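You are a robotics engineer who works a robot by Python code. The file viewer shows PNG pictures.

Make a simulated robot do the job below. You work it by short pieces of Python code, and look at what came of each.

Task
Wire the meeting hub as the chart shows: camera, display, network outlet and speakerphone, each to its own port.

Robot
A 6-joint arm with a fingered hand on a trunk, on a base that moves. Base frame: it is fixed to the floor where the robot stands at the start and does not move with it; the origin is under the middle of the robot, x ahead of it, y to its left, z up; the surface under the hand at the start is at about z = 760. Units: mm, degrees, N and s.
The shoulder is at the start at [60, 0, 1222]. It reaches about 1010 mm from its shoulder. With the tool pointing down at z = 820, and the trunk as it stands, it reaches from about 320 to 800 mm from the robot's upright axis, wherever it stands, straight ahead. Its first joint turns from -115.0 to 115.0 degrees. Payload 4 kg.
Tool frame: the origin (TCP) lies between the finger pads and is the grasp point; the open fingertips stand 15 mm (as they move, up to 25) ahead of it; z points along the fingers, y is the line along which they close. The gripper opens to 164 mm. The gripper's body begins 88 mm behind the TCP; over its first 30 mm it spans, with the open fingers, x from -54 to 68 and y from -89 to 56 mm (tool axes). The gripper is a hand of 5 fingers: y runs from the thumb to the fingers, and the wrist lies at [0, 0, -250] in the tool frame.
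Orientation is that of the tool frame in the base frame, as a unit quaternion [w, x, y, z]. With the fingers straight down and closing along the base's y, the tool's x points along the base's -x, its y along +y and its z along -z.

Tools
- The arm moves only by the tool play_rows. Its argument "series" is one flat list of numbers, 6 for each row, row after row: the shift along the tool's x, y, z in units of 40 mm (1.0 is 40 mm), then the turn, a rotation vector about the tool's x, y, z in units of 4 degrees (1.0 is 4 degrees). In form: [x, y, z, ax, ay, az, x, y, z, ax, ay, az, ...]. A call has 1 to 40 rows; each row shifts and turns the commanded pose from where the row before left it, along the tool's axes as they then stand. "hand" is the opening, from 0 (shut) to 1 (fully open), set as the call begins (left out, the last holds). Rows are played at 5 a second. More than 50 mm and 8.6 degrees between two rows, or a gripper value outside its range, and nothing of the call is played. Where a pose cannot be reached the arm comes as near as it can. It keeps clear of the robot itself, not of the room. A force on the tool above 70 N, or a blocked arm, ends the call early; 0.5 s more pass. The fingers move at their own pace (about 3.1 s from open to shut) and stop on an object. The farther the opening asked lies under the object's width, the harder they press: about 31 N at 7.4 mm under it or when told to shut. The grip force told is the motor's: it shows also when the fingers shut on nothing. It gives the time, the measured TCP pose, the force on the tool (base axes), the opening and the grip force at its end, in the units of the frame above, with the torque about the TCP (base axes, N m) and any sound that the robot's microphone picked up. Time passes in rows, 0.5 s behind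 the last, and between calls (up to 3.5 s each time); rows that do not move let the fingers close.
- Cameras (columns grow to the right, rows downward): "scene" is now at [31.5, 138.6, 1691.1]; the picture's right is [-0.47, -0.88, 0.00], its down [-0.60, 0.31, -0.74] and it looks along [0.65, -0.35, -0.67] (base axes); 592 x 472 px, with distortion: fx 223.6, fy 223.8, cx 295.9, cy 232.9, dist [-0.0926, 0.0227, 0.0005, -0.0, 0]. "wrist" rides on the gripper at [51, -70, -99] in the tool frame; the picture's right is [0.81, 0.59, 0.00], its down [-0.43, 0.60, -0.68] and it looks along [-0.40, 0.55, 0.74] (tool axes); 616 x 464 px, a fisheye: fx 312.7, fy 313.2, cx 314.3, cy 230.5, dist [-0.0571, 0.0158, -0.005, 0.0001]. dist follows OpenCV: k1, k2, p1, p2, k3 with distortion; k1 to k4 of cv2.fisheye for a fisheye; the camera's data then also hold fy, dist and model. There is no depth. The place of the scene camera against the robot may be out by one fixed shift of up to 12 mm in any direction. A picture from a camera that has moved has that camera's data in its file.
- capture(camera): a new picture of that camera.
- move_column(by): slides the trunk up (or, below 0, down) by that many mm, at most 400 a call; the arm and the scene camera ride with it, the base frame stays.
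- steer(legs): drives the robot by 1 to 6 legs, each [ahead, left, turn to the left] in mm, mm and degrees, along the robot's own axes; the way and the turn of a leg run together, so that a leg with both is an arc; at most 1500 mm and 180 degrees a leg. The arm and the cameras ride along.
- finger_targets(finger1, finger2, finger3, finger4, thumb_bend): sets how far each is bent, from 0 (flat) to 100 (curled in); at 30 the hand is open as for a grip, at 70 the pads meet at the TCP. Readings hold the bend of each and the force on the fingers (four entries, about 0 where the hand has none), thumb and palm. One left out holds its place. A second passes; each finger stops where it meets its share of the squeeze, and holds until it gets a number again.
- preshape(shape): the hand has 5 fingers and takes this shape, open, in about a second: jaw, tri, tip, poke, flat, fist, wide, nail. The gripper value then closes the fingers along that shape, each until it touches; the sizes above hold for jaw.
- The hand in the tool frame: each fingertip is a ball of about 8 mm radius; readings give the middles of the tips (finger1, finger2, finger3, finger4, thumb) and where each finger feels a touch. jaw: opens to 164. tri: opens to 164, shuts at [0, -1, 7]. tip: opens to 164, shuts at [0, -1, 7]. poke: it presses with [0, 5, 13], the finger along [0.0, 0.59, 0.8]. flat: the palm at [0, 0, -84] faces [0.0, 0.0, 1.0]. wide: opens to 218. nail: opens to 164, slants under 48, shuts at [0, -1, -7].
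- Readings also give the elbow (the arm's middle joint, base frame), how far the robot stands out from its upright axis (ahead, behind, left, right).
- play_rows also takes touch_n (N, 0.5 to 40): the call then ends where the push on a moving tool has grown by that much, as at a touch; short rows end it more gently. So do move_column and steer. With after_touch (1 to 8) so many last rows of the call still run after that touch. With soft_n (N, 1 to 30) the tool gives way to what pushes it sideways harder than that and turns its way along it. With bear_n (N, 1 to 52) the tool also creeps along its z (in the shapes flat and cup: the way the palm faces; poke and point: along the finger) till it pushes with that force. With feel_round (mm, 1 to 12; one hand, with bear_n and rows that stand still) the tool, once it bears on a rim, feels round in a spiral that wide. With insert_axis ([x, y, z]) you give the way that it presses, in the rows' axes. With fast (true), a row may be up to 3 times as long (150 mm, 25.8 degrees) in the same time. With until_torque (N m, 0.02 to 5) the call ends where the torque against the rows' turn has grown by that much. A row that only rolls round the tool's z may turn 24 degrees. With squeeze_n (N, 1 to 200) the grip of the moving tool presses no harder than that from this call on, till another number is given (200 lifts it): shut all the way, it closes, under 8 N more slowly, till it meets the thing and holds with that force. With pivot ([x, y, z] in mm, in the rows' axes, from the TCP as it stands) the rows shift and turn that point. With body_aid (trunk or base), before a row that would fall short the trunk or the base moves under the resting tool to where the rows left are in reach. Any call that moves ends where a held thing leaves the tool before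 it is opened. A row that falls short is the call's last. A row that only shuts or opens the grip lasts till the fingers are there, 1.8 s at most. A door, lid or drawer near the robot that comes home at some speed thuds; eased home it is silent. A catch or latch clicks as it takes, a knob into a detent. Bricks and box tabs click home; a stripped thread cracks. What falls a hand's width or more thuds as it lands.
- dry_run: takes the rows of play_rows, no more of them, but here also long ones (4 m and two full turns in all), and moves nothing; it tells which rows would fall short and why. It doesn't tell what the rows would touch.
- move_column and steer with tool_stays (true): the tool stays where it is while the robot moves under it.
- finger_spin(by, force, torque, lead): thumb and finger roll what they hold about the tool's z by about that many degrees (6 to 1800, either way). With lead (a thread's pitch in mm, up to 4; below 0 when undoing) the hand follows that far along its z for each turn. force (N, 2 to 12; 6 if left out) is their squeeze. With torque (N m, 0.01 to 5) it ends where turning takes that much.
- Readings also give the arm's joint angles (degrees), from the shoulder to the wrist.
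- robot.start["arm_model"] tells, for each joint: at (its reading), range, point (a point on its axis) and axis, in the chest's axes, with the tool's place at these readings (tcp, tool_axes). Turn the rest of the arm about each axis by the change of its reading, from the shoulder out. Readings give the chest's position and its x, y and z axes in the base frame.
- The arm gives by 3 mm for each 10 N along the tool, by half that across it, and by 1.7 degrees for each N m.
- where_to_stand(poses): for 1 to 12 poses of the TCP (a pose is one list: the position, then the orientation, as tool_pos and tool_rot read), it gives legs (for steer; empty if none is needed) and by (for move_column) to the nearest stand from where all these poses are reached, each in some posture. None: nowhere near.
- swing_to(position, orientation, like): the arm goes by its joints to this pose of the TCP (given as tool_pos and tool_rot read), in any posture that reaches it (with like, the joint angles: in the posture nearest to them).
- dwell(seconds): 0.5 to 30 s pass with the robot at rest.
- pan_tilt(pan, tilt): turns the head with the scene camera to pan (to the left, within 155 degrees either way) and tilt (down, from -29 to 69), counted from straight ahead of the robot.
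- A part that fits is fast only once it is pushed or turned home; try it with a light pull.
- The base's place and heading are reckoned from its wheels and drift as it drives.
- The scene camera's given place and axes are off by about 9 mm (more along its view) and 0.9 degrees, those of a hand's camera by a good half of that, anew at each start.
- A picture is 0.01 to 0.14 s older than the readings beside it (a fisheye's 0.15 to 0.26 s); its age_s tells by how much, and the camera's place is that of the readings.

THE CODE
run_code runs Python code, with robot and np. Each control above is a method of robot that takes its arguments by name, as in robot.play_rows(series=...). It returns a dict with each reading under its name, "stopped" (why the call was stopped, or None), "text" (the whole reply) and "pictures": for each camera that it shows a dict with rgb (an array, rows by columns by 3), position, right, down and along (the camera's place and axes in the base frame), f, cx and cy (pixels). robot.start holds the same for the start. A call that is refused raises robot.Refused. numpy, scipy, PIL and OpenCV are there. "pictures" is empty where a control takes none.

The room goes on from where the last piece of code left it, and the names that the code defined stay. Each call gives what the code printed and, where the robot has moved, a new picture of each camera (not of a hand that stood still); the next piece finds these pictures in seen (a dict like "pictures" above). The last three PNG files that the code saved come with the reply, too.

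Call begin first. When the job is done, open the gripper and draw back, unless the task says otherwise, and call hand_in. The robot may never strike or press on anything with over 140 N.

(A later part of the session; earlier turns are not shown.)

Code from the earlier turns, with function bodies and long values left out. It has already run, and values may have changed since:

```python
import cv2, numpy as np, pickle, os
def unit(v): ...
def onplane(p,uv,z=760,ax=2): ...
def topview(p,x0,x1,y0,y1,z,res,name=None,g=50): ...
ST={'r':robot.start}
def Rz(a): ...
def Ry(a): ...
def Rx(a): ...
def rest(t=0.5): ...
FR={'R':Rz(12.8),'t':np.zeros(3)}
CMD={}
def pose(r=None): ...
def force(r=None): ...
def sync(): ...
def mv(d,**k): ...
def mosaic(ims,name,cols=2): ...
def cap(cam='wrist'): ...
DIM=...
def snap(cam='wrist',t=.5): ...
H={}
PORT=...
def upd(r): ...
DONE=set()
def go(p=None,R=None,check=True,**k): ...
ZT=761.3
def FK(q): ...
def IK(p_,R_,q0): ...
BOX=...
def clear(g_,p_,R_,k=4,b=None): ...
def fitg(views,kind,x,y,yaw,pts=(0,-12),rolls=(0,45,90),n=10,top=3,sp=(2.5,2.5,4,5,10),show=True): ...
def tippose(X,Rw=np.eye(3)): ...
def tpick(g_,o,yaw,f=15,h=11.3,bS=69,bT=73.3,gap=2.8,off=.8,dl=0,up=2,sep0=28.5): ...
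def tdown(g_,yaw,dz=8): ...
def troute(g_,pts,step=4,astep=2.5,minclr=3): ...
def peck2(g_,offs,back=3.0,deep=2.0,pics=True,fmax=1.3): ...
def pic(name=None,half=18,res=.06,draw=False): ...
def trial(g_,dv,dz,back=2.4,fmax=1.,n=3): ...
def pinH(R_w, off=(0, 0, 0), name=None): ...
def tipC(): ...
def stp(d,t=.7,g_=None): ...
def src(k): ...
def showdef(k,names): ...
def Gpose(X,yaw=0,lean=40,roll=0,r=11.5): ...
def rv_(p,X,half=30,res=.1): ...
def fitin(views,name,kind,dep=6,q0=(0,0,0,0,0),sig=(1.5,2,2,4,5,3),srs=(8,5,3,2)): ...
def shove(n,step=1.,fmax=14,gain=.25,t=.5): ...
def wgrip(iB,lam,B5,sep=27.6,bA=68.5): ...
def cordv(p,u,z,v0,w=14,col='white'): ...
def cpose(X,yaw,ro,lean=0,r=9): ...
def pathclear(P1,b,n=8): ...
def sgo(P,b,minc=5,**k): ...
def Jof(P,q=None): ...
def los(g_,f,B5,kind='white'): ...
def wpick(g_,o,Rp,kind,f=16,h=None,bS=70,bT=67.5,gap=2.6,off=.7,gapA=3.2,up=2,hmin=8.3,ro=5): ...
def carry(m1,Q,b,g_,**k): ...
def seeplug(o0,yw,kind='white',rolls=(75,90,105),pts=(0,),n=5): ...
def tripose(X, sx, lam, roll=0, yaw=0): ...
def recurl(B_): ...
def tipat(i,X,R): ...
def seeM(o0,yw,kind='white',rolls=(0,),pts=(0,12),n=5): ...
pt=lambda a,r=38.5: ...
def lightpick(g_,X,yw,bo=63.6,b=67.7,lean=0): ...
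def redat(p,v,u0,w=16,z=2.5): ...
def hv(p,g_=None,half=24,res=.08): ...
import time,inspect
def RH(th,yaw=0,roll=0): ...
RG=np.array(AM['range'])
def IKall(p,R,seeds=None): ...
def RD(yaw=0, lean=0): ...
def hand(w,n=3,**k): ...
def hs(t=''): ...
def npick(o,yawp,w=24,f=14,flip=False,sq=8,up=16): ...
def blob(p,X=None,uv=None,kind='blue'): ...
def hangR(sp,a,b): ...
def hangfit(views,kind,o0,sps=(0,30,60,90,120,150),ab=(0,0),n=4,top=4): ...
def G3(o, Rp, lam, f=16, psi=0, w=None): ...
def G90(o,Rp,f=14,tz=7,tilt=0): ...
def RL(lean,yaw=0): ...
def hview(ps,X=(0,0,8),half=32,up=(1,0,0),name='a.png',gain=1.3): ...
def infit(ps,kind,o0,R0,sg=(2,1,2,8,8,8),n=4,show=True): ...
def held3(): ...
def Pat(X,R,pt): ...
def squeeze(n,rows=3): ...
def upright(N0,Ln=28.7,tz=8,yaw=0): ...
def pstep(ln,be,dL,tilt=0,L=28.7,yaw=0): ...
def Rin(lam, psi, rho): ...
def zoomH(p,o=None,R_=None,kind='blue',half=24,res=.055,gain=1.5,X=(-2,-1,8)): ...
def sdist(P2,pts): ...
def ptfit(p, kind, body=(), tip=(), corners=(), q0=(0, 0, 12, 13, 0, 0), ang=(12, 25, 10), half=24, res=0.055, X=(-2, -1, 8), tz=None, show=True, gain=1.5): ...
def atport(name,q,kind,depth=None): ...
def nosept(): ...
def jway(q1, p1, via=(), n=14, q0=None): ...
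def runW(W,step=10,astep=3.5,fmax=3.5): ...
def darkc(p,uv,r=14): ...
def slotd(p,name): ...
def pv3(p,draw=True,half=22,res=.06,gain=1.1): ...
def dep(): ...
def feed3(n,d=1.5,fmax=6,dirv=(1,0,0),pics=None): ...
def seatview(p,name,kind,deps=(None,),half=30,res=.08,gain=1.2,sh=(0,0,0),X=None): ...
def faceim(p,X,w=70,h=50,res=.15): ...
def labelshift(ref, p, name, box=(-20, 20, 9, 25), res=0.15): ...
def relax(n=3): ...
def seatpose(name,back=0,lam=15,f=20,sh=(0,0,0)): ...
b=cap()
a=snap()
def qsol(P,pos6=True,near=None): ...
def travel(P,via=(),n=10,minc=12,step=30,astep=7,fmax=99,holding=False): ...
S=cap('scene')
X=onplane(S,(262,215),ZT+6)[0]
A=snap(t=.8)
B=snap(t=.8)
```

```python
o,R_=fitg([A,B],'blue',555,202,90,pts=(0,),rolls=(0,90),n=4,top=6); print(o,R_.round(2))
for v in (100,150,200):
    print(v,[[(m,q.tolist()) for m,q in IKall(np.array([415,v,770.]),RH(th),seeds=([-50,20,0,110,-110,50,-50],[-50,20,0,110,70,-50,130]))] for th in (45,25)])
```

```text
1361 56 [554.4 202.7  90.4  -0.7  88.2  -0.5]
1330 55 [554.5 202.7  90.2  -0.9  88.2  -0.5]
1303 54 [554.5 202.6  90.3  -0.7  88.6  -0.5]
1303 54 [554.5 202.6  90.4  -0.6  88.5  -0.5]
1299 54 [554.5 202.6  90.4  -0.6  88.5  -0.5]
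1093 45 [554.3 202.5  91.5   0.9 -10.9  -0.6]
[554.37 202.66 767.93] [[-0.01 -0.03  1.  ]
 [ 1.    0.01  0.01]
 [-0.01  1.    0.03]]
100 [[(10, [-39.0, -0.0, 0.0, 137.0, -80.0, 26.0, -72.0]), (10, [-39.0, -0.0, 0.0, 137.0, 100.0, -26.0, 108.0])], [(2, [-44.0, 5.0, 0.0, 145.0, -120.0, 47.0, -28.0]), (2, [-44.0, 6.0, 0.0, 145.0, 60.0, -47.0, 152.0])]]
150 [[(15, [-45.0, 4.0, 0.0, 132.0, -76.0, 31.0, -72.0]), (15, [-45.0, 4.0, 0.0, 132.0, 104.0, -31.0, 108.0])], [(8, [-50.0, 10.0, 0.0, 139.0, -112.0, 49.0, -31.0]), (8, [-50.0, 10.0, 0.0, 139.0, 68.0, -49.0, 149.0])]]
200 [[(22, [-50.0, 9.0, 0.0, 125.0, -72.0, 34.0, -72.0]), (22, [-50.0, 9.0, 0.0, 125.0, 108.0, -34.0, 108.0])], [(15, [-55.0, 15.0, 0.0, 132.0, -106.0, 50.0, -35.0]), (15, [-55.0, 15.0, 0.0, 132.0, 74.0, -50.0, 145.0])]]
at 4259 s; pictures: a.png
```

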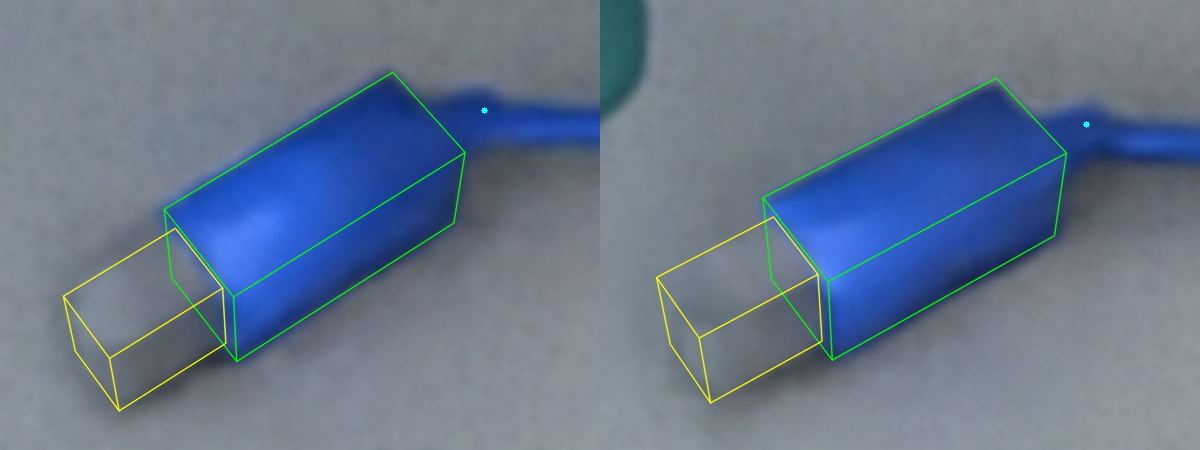

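```python
upd(robot.preshape(shape='tip')); hand(24,8)
npick(o,90.4,w=24,f=18,sq=7,up=25); bb=[27,68,68,27,68]; assert held3()
r=upd(robot.steer(legs=[[0,-110,0]])); rest(1); sync(); print(r['stopped'],'chest',FR['R']@np.array(ST['r']['chest position']))
sgo((np.array([500,90,815.]),RL(0,-30)),bb,step=8,astep=5)
upright([431,95],Ln=30); a=cap()
```

```text
mid [ 0.4 -1.7  6. ] 7.1
err [0.  2.3 1.2]
t 4274.1 pos [556.6 183.8 775.6] dcmd [0. 0. 0.] [0. 0. 0.] F [-0.8  0.7  1.6] w 24.2 J [-27  40   0  67   0  72  26] STOP: stopped in row 10: the force on the tool changed by as much as was asked; the commanded pose now lies on the row's line, as far along as the tool got []
down w 25.1 gF 0.1 ff [0.0, 1.0, 0.1, 0.0, 0.2, 0.0] F [0.2 0.  1.2] p [556.5 183.8 775.6] tips [[11.7, 15.4, 6.1], [-11.2, 16.3, 5.8], [0.4, -19.7, 5.6]] None
shut w 13.3 gF 7.4 ff [0.1, 5.6, 3.3, 0.1, 7.9, 0.1] F [0.2 0.9 3.1] p [556.4 184.  775.1] tips [[6.7, 9.5, 5.9], [-6.9, 9.7, 6.2], [0.6, -14.8, 5.4]] None
up w 13.3 gF 7.0 ff [0.0, 3.7, 3.6, 0.0, 6.1, 0.0] F [ 0.1 -0.3 -0.4] p [556.6 183.2 799.2] tips [[6.7, 9.5, 5.9], [-8.0, 9.7, 6.2], [0.6, -14.8, 5.4]] None
None chest [ -89.42 -219.36  863.9 ]
clr (24.9, 'desk', 'f3.tip')
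clr (35.6, 'desk', 'f2.tip')
clr (25.7, 'desk', 'f1.tip')
clr (9.4, 'desk', 'f1.tip')
clr (8.5, 'desk', 'f1.tip')
t 4293.9 pos [425.2  96.6 791.9] dcmd [0. 0. 0.] [0. 0. 0.] F [-0.2  0.1  1.5] w 11.7 J [ -57   25    0  132 -120   74   70] STOP: stopped in row 8: the force on the tool changed by as much as was asked; the commanded pose now lies on the row's line, as far along as the tool got []
down w 11.7 gF 7.1 ff [0.0, 3.9, 3.7, 0.1, 6.8, 0.0] F [-0.3 -0.3  0.9] p [425.2  96.5 791.9] tips [[6.9, 8.8, 5.9], [-6.8, 10.0, 5.4], [0.6, -14.8, 5.4]] None
nose [431.1  95.5 761.4]
at 4295 s; pictures: scene, wrist, a.png
```

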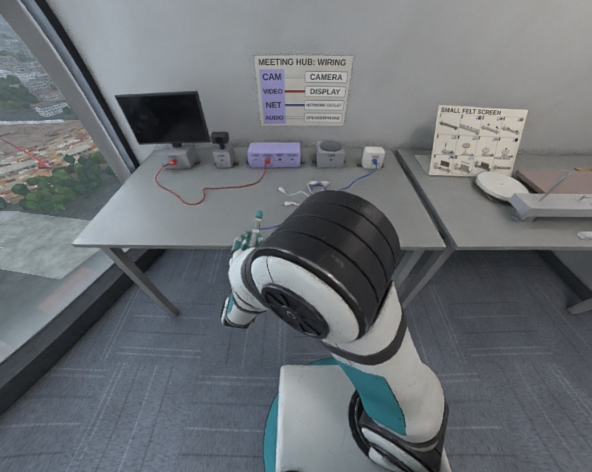

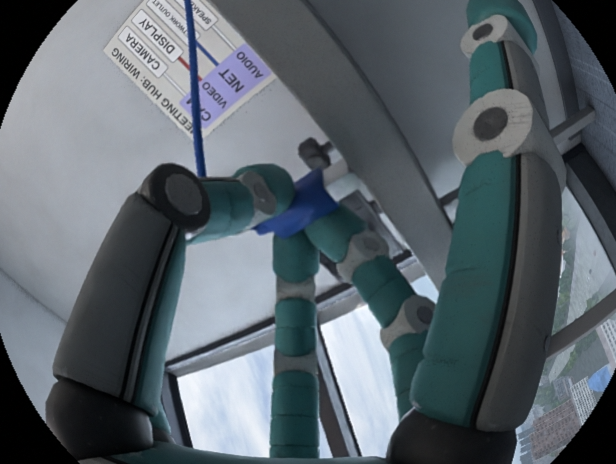

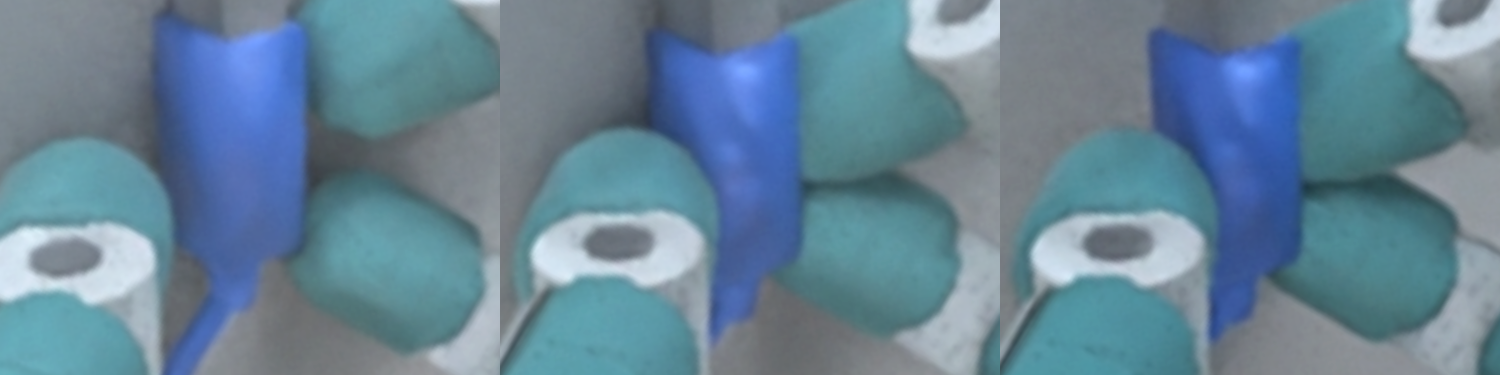

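```python
def pivot(L=30,seq=((78,0,0,0),(70,5,0,2),(60,9,1,5),(50,12,2,8),(40,14,4,11),(30,15,6,13),(20,15,8,15),(10,15,10,16),(2,15,11,17)),Ft=2.,sq=3):
    squeeze(sq); rest(.5); t=np.array(ST['r']['fingertips']); GC=((t[1]+t[2])/2+t[4])/2; G0=CMD['p']+CMD['R']@GC; N0=G0-L*np.array([np.sin(np.radians(4)),0,np.cos(np.radians(4))]); dL=1.; pics=[]
    for ln,be,tl,ga in seq:
        d=unit(np.array([-np.tan(np.radians(be)),np.tan(np.radians(ga)),1.])); go(*Pat(N0+d*(L-dL),Rx(tl)@RL(ln),GC),step=1.5,astep=2,show=False); rest(.5); F=force()
        print(ln,'dL',round(dL,1),'F',F.round(1),ST['r']['finger forces'][:5],ST['r']['grip_width']); pics.append(cap()); dL+=np.clip((Ft-F[2])*.4,-.7,.9)+.25
        if not held3(): print('lost'); break
    hview(pics[-6:],X=(5,0,14),half=36,name='b.png')
pivot()
mv([0,0,3],step=1,show=False); squeeze(9,4); mv([5,0,35],step=5,show=False); a=snap(t=.8); hs(); print(ST['r'].get('touch')); mosaic([zoomH(a,half=32,res=.075,gain=1.3)[0]],'a.png',1)
```

```text
78 dL 1.0 F [-0.   0.1  1.8] [0.0, 1.3, 1.8, 0.1, 2.7] 11.6
70 dL 1.4 F [ 0.1 -0.5  1.6] [0.0, 1.5, 1.5, 0.0, 3.0] 11.9
60 dL 1.8 F [ 0.5 -0.2  1.2] [0.0, 1.2, 1.5, 0.0, 2.7] 11.9
50 dL 2.4 F [ 0.3 -0.5  1.6] [0.0, 1.5, 1.6, 0.1, 2.8] 11.8
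40 dL 2.8 F [ 0.1 -0.4  1.7] [0.1, 1.7, 1.6, 0.0, 2.6] 11.8
30 dL 3.1 F [0.3 0.1 0.5] [0.0, 2.2, 1.3, 0.0, 2.6] 12.0
20 dL 4.0 F [ 0.5 -0.5  3.2] [0.1, 2.1, 2.1, 0.1, 3.2] 12.4
10 dL 3.8 F [ 0.4 -0.1 -0.3] [0.0, 1.8, 1.6, 0.0, 2.4] 12.5
2 dL 4.9 F [ 0.2 -0.   0. ] [0.0, 1.8, 1.6, 0.0, 2.5] 12.1
 w 11.9 gF 9.0 ff [0.0, 4.9, 4.5, 0.0, 7.2, 0.0] F [ 0.  -0.4 -0.1] p [427.7 100.7 829.9] tips [[7.0, 8.9, 5.2], [-6.7, 9.0, 5.9], [0.7, -13.2, 5.5]] None
[None, [5.3, 4.0, 5.9], [-4.5, 5.2, 6.4], None, [0.0, -8.2, 5.2]]
at 4319 s; pictures: scene, wrist, b.png, a.png
```

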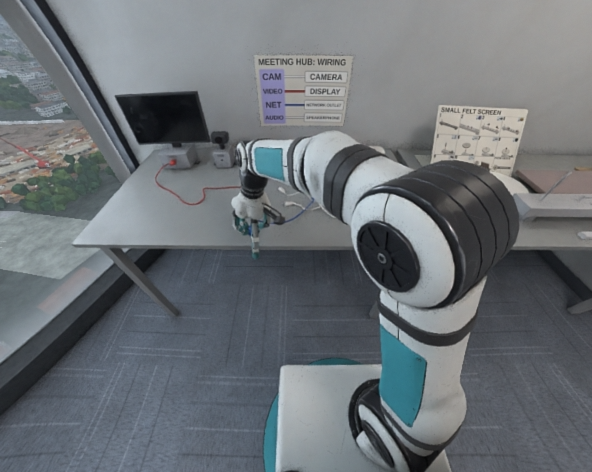

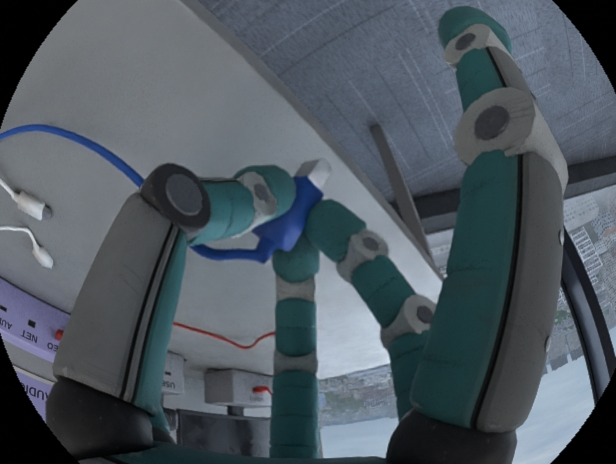

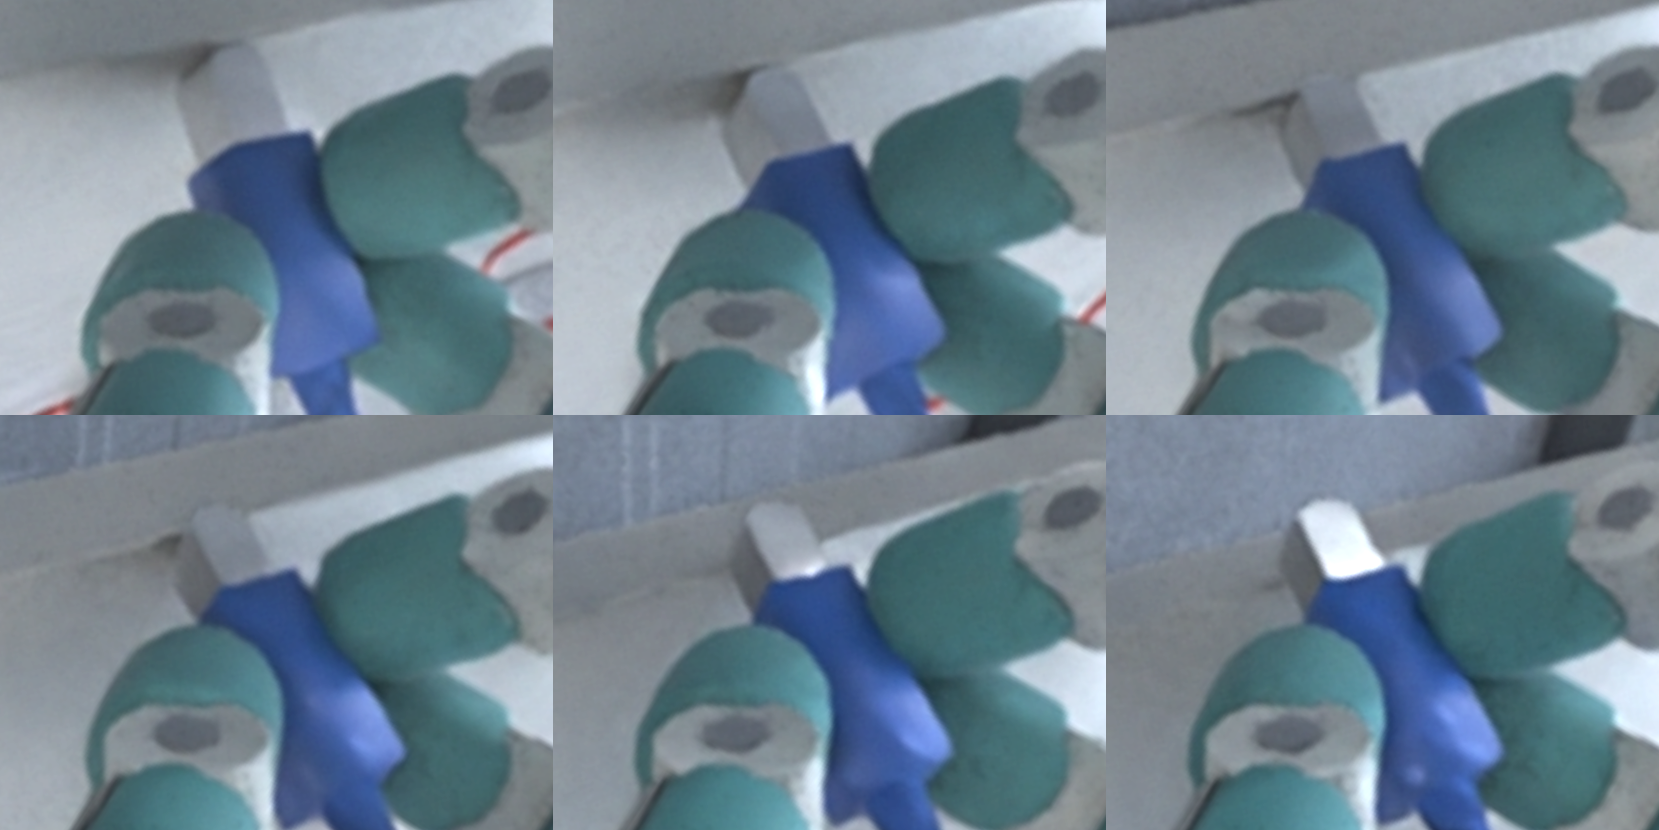

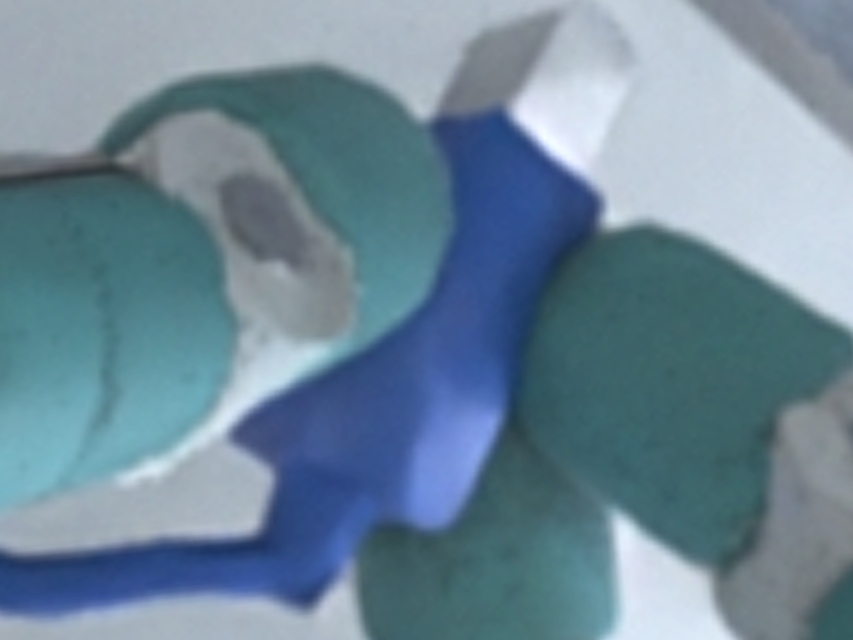

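```python
ptfit(a,'blue',body=[(450,117),(560,170),(570,255),(470,485),(255,458),(405,524)],tip=[(470,45),(635,55),(600,150),(445,100)],corners=[((0,-1,1),(500,110)),((0,-1,-1),(602,212)),((-1,-1,-1),(437,528)),((-1,1,1),(232,437)),((-1,0,0),(325,490))],q0=(0,0,15,5,30,0),half=32,res=.075,gain=1.2)
def wallpush(lam=13,psi=2,over=3,sq=3,v=None,fmax=5.5):
    # turn the plug in the pinch by leaning its nose on the desk's front face
    d=DIM[H['kind']]; L=H['q'][2]+d['tl']; n0=H['R'][:,0]; n1=Rin(lam,psi,H['q'][5])[:,0]; dn=(n1-n0)*L; dist=np.linalg.norm(dn[:2]); al=np.degrees(np.arctan2(dn[0],-dn[1])); print('yaw',al,'dist',dist)
    Rw=RD(al,0); NP=nosept(); v=CMD['p'][1] if v is None else v
    sgo(Pat([398,v,795],Rw,NP),bb,step=8,astep=6); sgo(Pat([398,v,756.5],Rw,NP),bb,step=4,minc=2)
    squeeze(sq); mv([24,0,0],step=.7,touch_n=1.,show=False); rest(.6); hs('touch'); pics=[cap()]; n=int(np.ceil((dist+over)/3)); s=(dist+over)/n
    for i in range(n):
        mv([s,0,-dn[2]/n*-1*0],step=1,show=False); rest(.5); print(force().round(1),ST['r']['finger forces'][:5],ST['r']['grip_width']); pics.append(cap())
        if -force()[0]>fmax or not held3(): break
    mv([-10,0,0],step=1.5,show=False); squeeze(10,4); mv([-5,0,28],step=4,show=False); a=snap(t=.8); hs(); pics.append(a)
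    mosaic([zoomH(p,half=30,res=.16)[0] for p in pics],'b.png',4); mosaic([zoomH(a,half=32,res=.075,gain=1.3)[0]],'c.png',1); return a
a=wallpush(12,4,over=2)
```

```text
q [-3.5 -0.2 15.5  2.9 39.6 -0.7] sd [0.9 0.5 0.9 2.1 2.7 2. ] res [ 0.8 -0.3 -1.7  0.9  0.  -0.2  0.2 -0.1  1.5 -0.3 -0.4  0.5 -0.  -1.1  0.9  0.6 -1.4 -0.   0.8 -1.  -0.2 -0.9 -0.1  0.1 -0.2  0.4 -0.1] tip [14.9 -3.6 27.2]
yaw -74.2209096703725 dist 16.665682566767
clr (43.4, 'desk', 'f4.tip')
clr (9.1, 'desk', 'f1.tip')
touch w 13.6 gF 2.9 ff [0.1, 1.5, 1.6, 0.1, 1.7, 0.0] F [ 0.  -0.2  0.1] p [410.6  93.7 783.9] tips [[7.3, 9.0, 6.0], [-6.8, 10.1, 5.9], [0.2, -13.7, 6.1]] None
[-0.6 -0.  -0.1] [0.0, 0.0, 1.8, 0.0, 1.4] 13.6
 w 12.2 gF 6.9 ff [0.0, 3.1, 4.0, 0.1, 4.8, 0.1] F [0.2 0.  0. ] p [398.6  94.5 813.7] tips [[6.2, 9.4, 6.4], [-6.1, 9.4, 6.7], [0.1, -13.2, 5.1]] None
at 4343 s; pictures: scene, wrist, a.png, b.png, c.png
```

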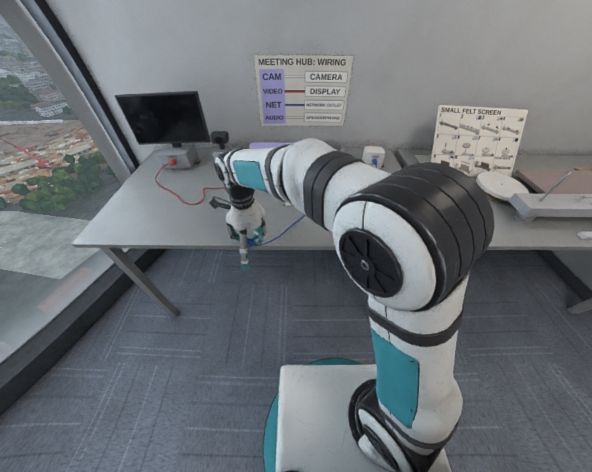

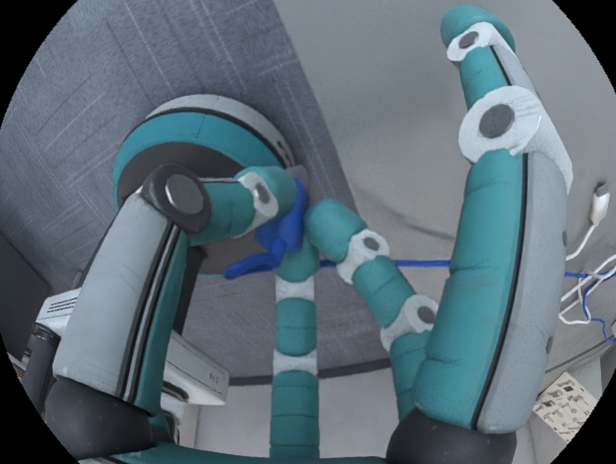

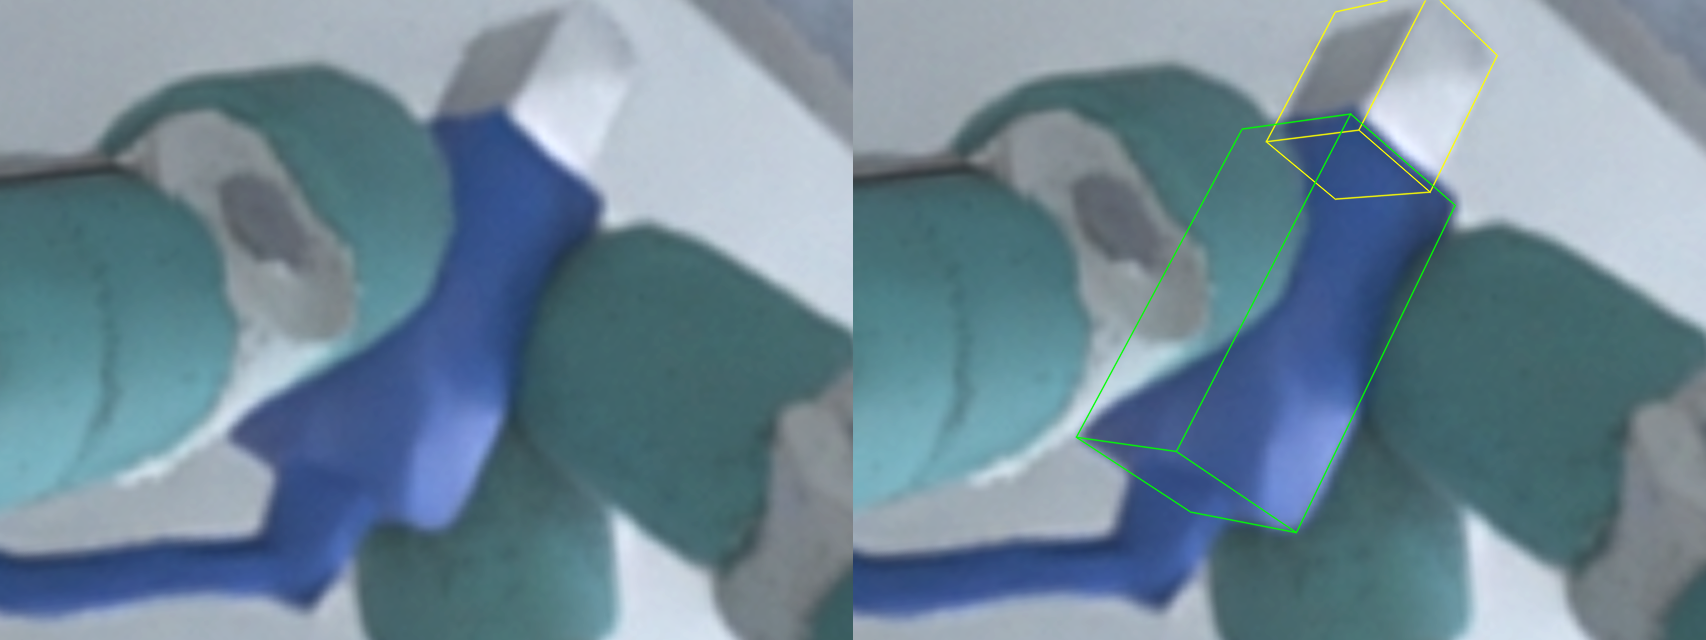

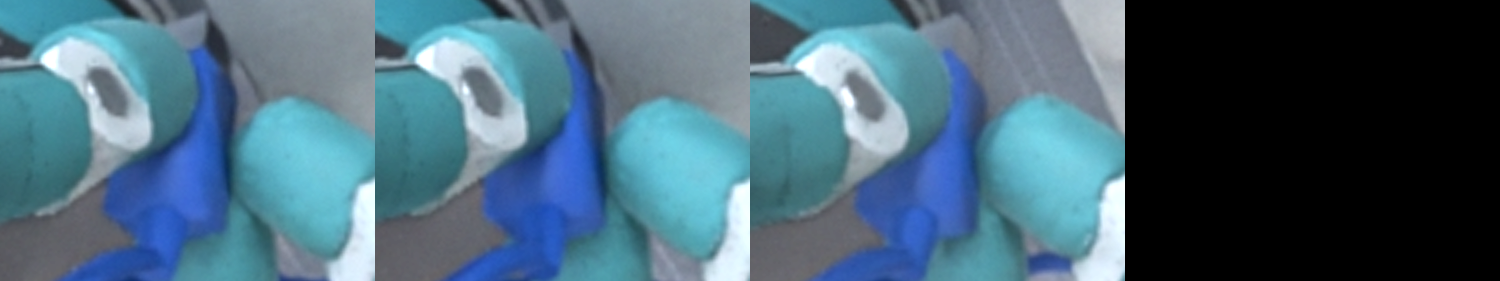

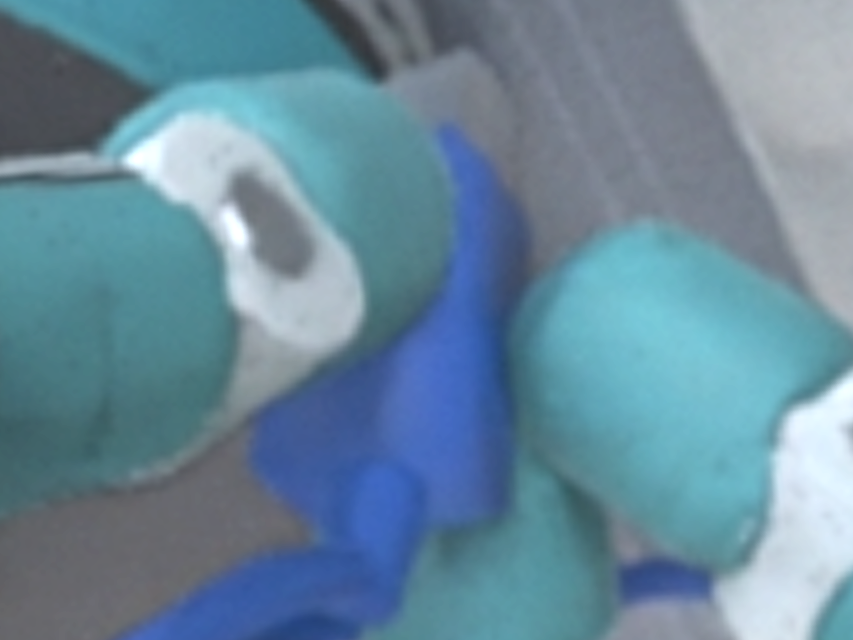

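```python
ptfit(a,'blue',body=[(280,497),(440,528),(512,470),(490,165),(527,260)],tip=[(400,75),(470,48),(518,110)],corners=[((0,-1,1),(452,125)),((0,-1,-1),(528,225)),((-1,-1,-1),(500,518)),((-1,1,1),(250,455)),((-1,0,0),(380,490))],q0=(-2,0,15,6,8,5),half=32,res=.075,gain=1.2)
bb=list(ST['r']['bend']); print(bb,ST['r'].get('touch'))
for pt in (0,3,6):
    P=tippose(PORT['NET']+[5,0,0],Ry(pt)); print(pt,clear(None,*P,k=2,b=bb),[(m,q.tolist()) for m,q in IKall(*P)][:2])
```

```text
q [-3.3 -0.7 13.8  5.1  9.9 12.9] sd [0.7 0.6 0.8 1.1 1.  2.1] res [ 0.3 -0.   0.7  0.5 -0.4 -0.3 -0.2  0.7  1.2  0.3  0.6  0.2  0.8 -0.9 -0.5  1.2 -0.5 -0.4  0.1 -0.3 -0.4 -0.2 -0.1  0.1  0.8] tip [ 1.7 -3.8 31.8]
[27.0, 69.0, 69.0, 27.0, 66.0] [None, [1.2, 5.9, 6.1], [-4.1, 4.8, 5.4], None, [-0.7, -8.3, 6.3]]
0 [(-9.0, 'desk', 'f3.0'), (2.1, 'hub', 'f1.tip')] [(17, [-18.0, 57.0, 0.0, 67.0, 15.0, -30.0, 155.0]), (-1, [-18.0, 57.0, 0.0, 67.0, -165.0, 30.0, -25.0])]
3 [(-2.3, 'desk', 'f3.0'), (2.0, 'hub', 'f1.tip')] [(19, [-18.0, 56.0, 0.0, 67.0, 17.0, -26.0, 153.0]), (1, [-18.0, 56.0, 0.0, 67.0, -163.0, 26.0, -27.0])]
6 [(2.2, 'hub', 'f1.tip'), (4.4, 'desk', 'f3.0')] [(21, [-18.0, 55.0, 0.0, 66.0, 20.0, -22.0, 151.0]), (4, [-18.0, 55.0, 0.0, 66.0, -160.0, 22.0, -29.0])]
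at 4343 s; pictures: a.png
```

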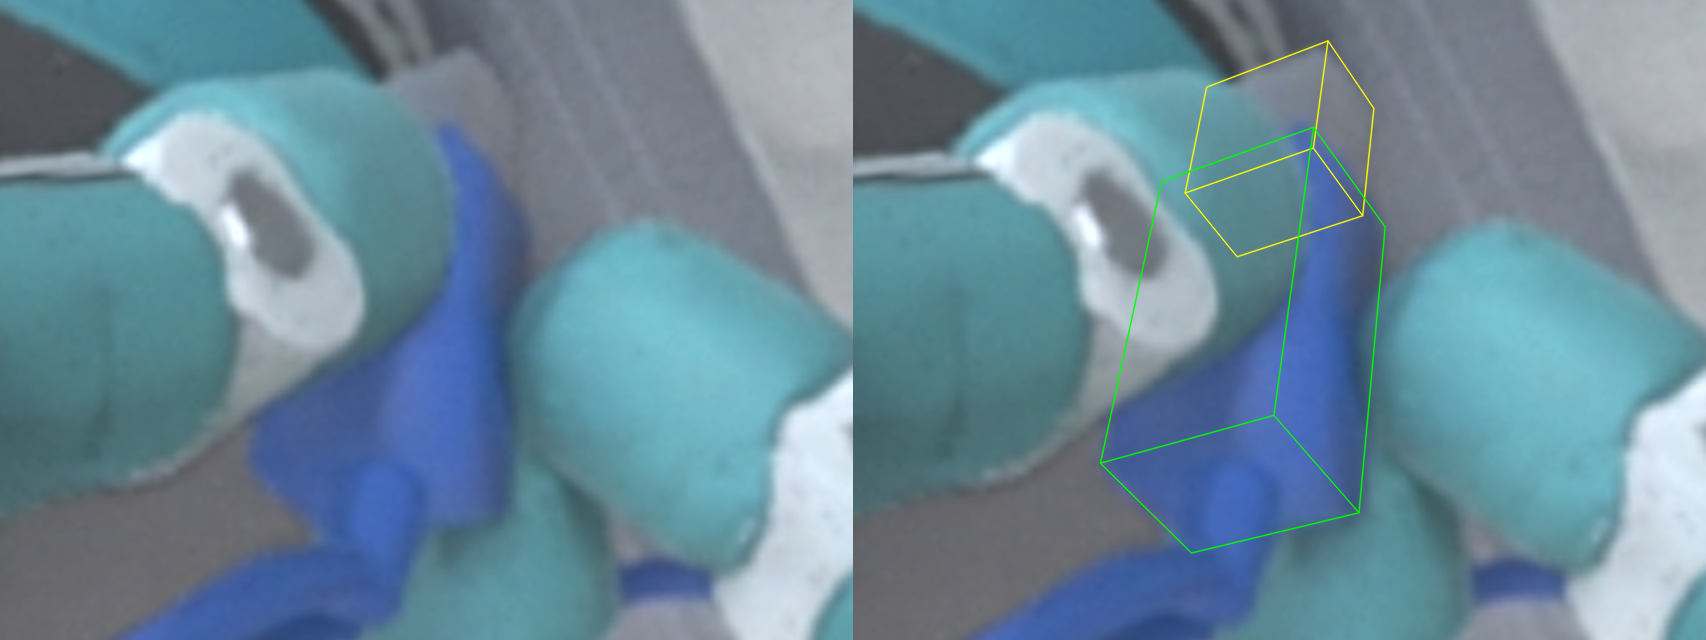

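```python
BOX['desk']=([419,-530,733],[1005,750,761.3])
a=wallpush(15,1,over=3)
```

```text
yaw -29.269239208345947 dist 6.131733058788157
clr (40.4, 'desk', 'f2.tip')
clr (13.7, 'desk', 'f2.tip')
t 4355.1 pos [418.5  89.2 786. ] dcmd [0. 0. 0.] [0. 0. 0.] F [-0.7  0.2  0.6] w 10.5 J [-35  21   0  94   0  65  64] STOP: stopped in row 30: the force on the tool changed by as much as was asked; the commanded pose now lies on the row's line, as far along as the tool got []
touch w 10.5 gF 3.0 ff [0.1, 0.0, 2.4, 0.1, 2.4, 0.0] F [-0.4  0.3 -0.4] p [418.2  89.5 787.2] tips [[6.9, 9.3, 6.0], [-8.7, 10.6, 6.2], [0.5, -12.9, 5.9]] None
[-0.6 -0.  -0.4] [0.1, 0.0, 2.4, 0.0, 2.3] 10.5
[-1.   0.3  0.6] [0.0, 0.1, 2.3, 0.0, 2.8] 10.5
[-1.1  0.3  0.3] [0.0, 0.0, 2.3, 0.1, 2.8] 10.5
[-1.2  0.1  0.6] [0.1, 0.9, 2.3, 0.0, 3.1] 10.5
 w 10.3 gF 7.5 ff [0.0, 1.2, 6.1, 0.0, 5.5, 0.0] F [ 0.1  0.1 -0.2] p [414.7  90.2 815.9] tips [[5.5, 8.2, 5.7], [-6.7, 9.1, 5.9], [0.5, -11.9, 6.2]] None
at 4367 s; pictures: scene, wrist, b.png, c.png
```

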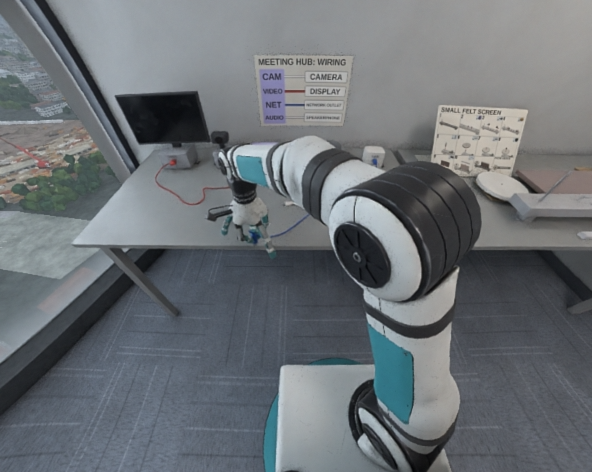

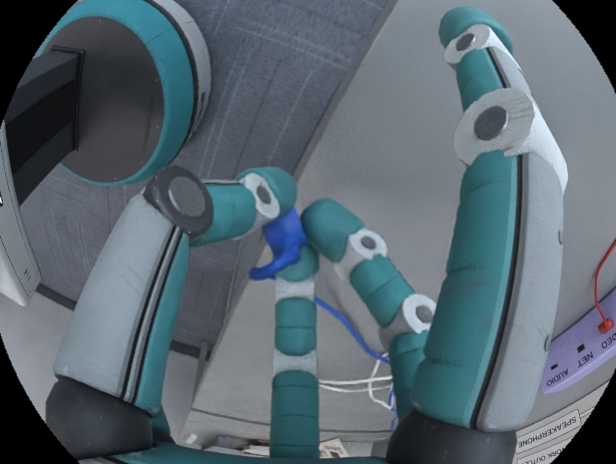

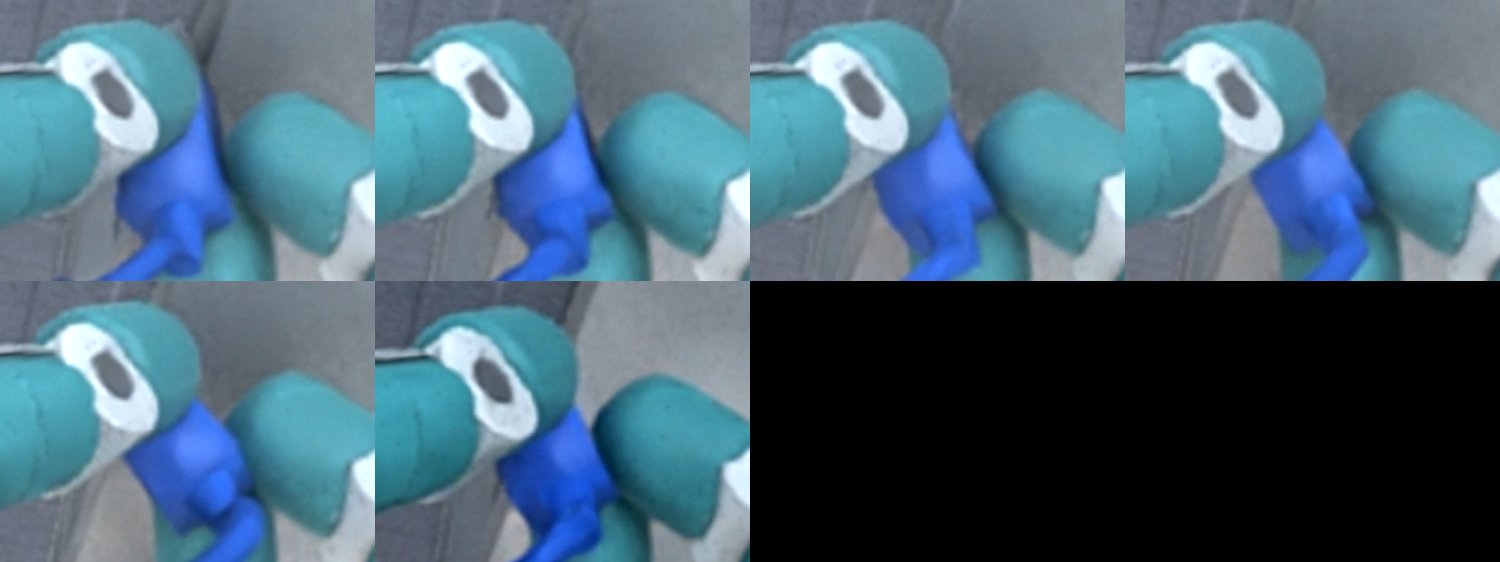

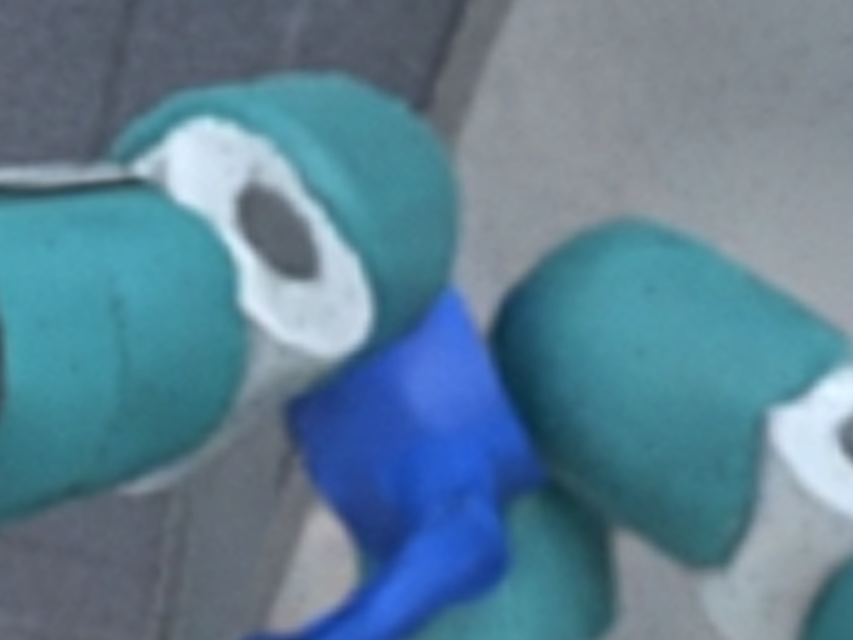

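```python
ptfit(a,'blue',body=[(460,300),(500,385),(535,455),(293,415),(315,480),(350,530),(525,492)],corners=[((-1,-1,-1),(545,477)),((-1,0,0),(440,480))],q0=(-3,0,14,10,-20,15),half=32,res=.075,gain=1.2,ang=(6,15,6))
WALL=420.
def wallset(lam,psi,spring=1.,sq=3,dirv=None,v=None):
    d=DIM[H['kind']]; q=H['q']; L=q[2]+d['tl']; n0=H['R'][:,0]; R1=Rin(lam,psi,q[5]); n1=R1[:,0]; pin=H['o']-n0*q[2]; dn=(n1-n0)*L
    e=unit(dn[:2]) if dirv is None else unit((Rz(q[5])@[*dirv,0])[:2]); al=np.degrees(np.arctan2(e[0],-e[1])); Rw=RD(al,0); v=CMD['p'][1] if v is None else v
    w=Rw.T@[1,0,0]; r=abs(w@R1[:,1])*d['tw']/2+abs(w@R1[:,2])*d['tt']/2; C1=pin+n1*(L-5); P1=Pat([WALL-r+spring,v,761.3],Rw,C1)[0]; st=np.linalg.norm(dn[:2])+8; print('yaw',round(al),'travel',round(st-8,1),'end',P1.round(1))
    sgo((P1+[-st,0,35],Rw),bb,step=8,astep=6); sgo((P1+[-st,0,0],Rw),bb,step=4,minc=2); squeeze(sq); rest(.5); e_=pose()[0]-CMD['p']; pics=[cap()]; n=int(np.ceil(st/4))
    for i in range(n):
        mv([st/n,0,0],step=1.3,show=False); rest(.5); print((pose()[0]-P1).round(1),force().round(1),ST['r']['finger forces'][:5]); pics.append(cap())
        if -force()[0]>5.5: break
    mv([-8,0,0],step=1.5,show=False); squeeze(10,4); mv([-5,0,28],step=4,show=False); a=snap(t=.8); hs(); pics.append(a)
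    mosaic([zoomH(p,half=30,res=.16)[0] for p in pics],'b.png',4); mosaic([zoomH(a,half=32,res=.075,gain=1.3)[0]],'c.png',1); return a
a=wallset(max(H['q'][3],11),0,spring=0,dirv=(1,-.15))
```

```text
q [ -5.6  -0.4  14.7  10.6 -15.4  22.9] sd [0.4 0.8 0.9 4.  1.1 1.8] res [ 0.1 -0.3 -0.2 -0.4  0.   0.3  0.1  0.5  0.4 -0.6  0.   0.2 -0.7 -0.2  0.1  0.1  0.3  1.3] tip [-10.5  -9.3  32. ]
yaw 104 travel 7.3 end [408.3  95.  789.3]
clr (40.6, 'desk', 'f2.tip')
clr (14.7, 'desk', 'f4.tip')
[-14.2  -0.1   0.1] [ 0.  -0.  -0.6] [0.0, 0.4, 2.9, 0.1, 2.5]
[-8.  -0.1 -0. ] [ 0.2 -0.  -0.2] [0.0, 0.5, 2.9, 0.1, 2.5]
[-5.7 -0.4 -0.6] [-0.5 -0.1 -0.1] [0.0, 0.4, 2.8, 0.1, 2.6]
[-1.6 -0.6 -0.7] [-0.2  0.1  0.2] [0.0, 0.6, 2.9, 0.1, 2.7]
 w 9.3 gF 7.5 ff [0.0, 0.6, 6.6, 0.1, 6.3, 0.0] F [-0.5 -0.1 -0.2] p [394.   94.5 818.7] tips [[5.9, 7.1, 5.6], [-6.6, 8.6, 5.9], [0.4, -12.3, 6.0]] None
at 4387 s; pictures: scene, wrist, a.png, b.png, c.png
```

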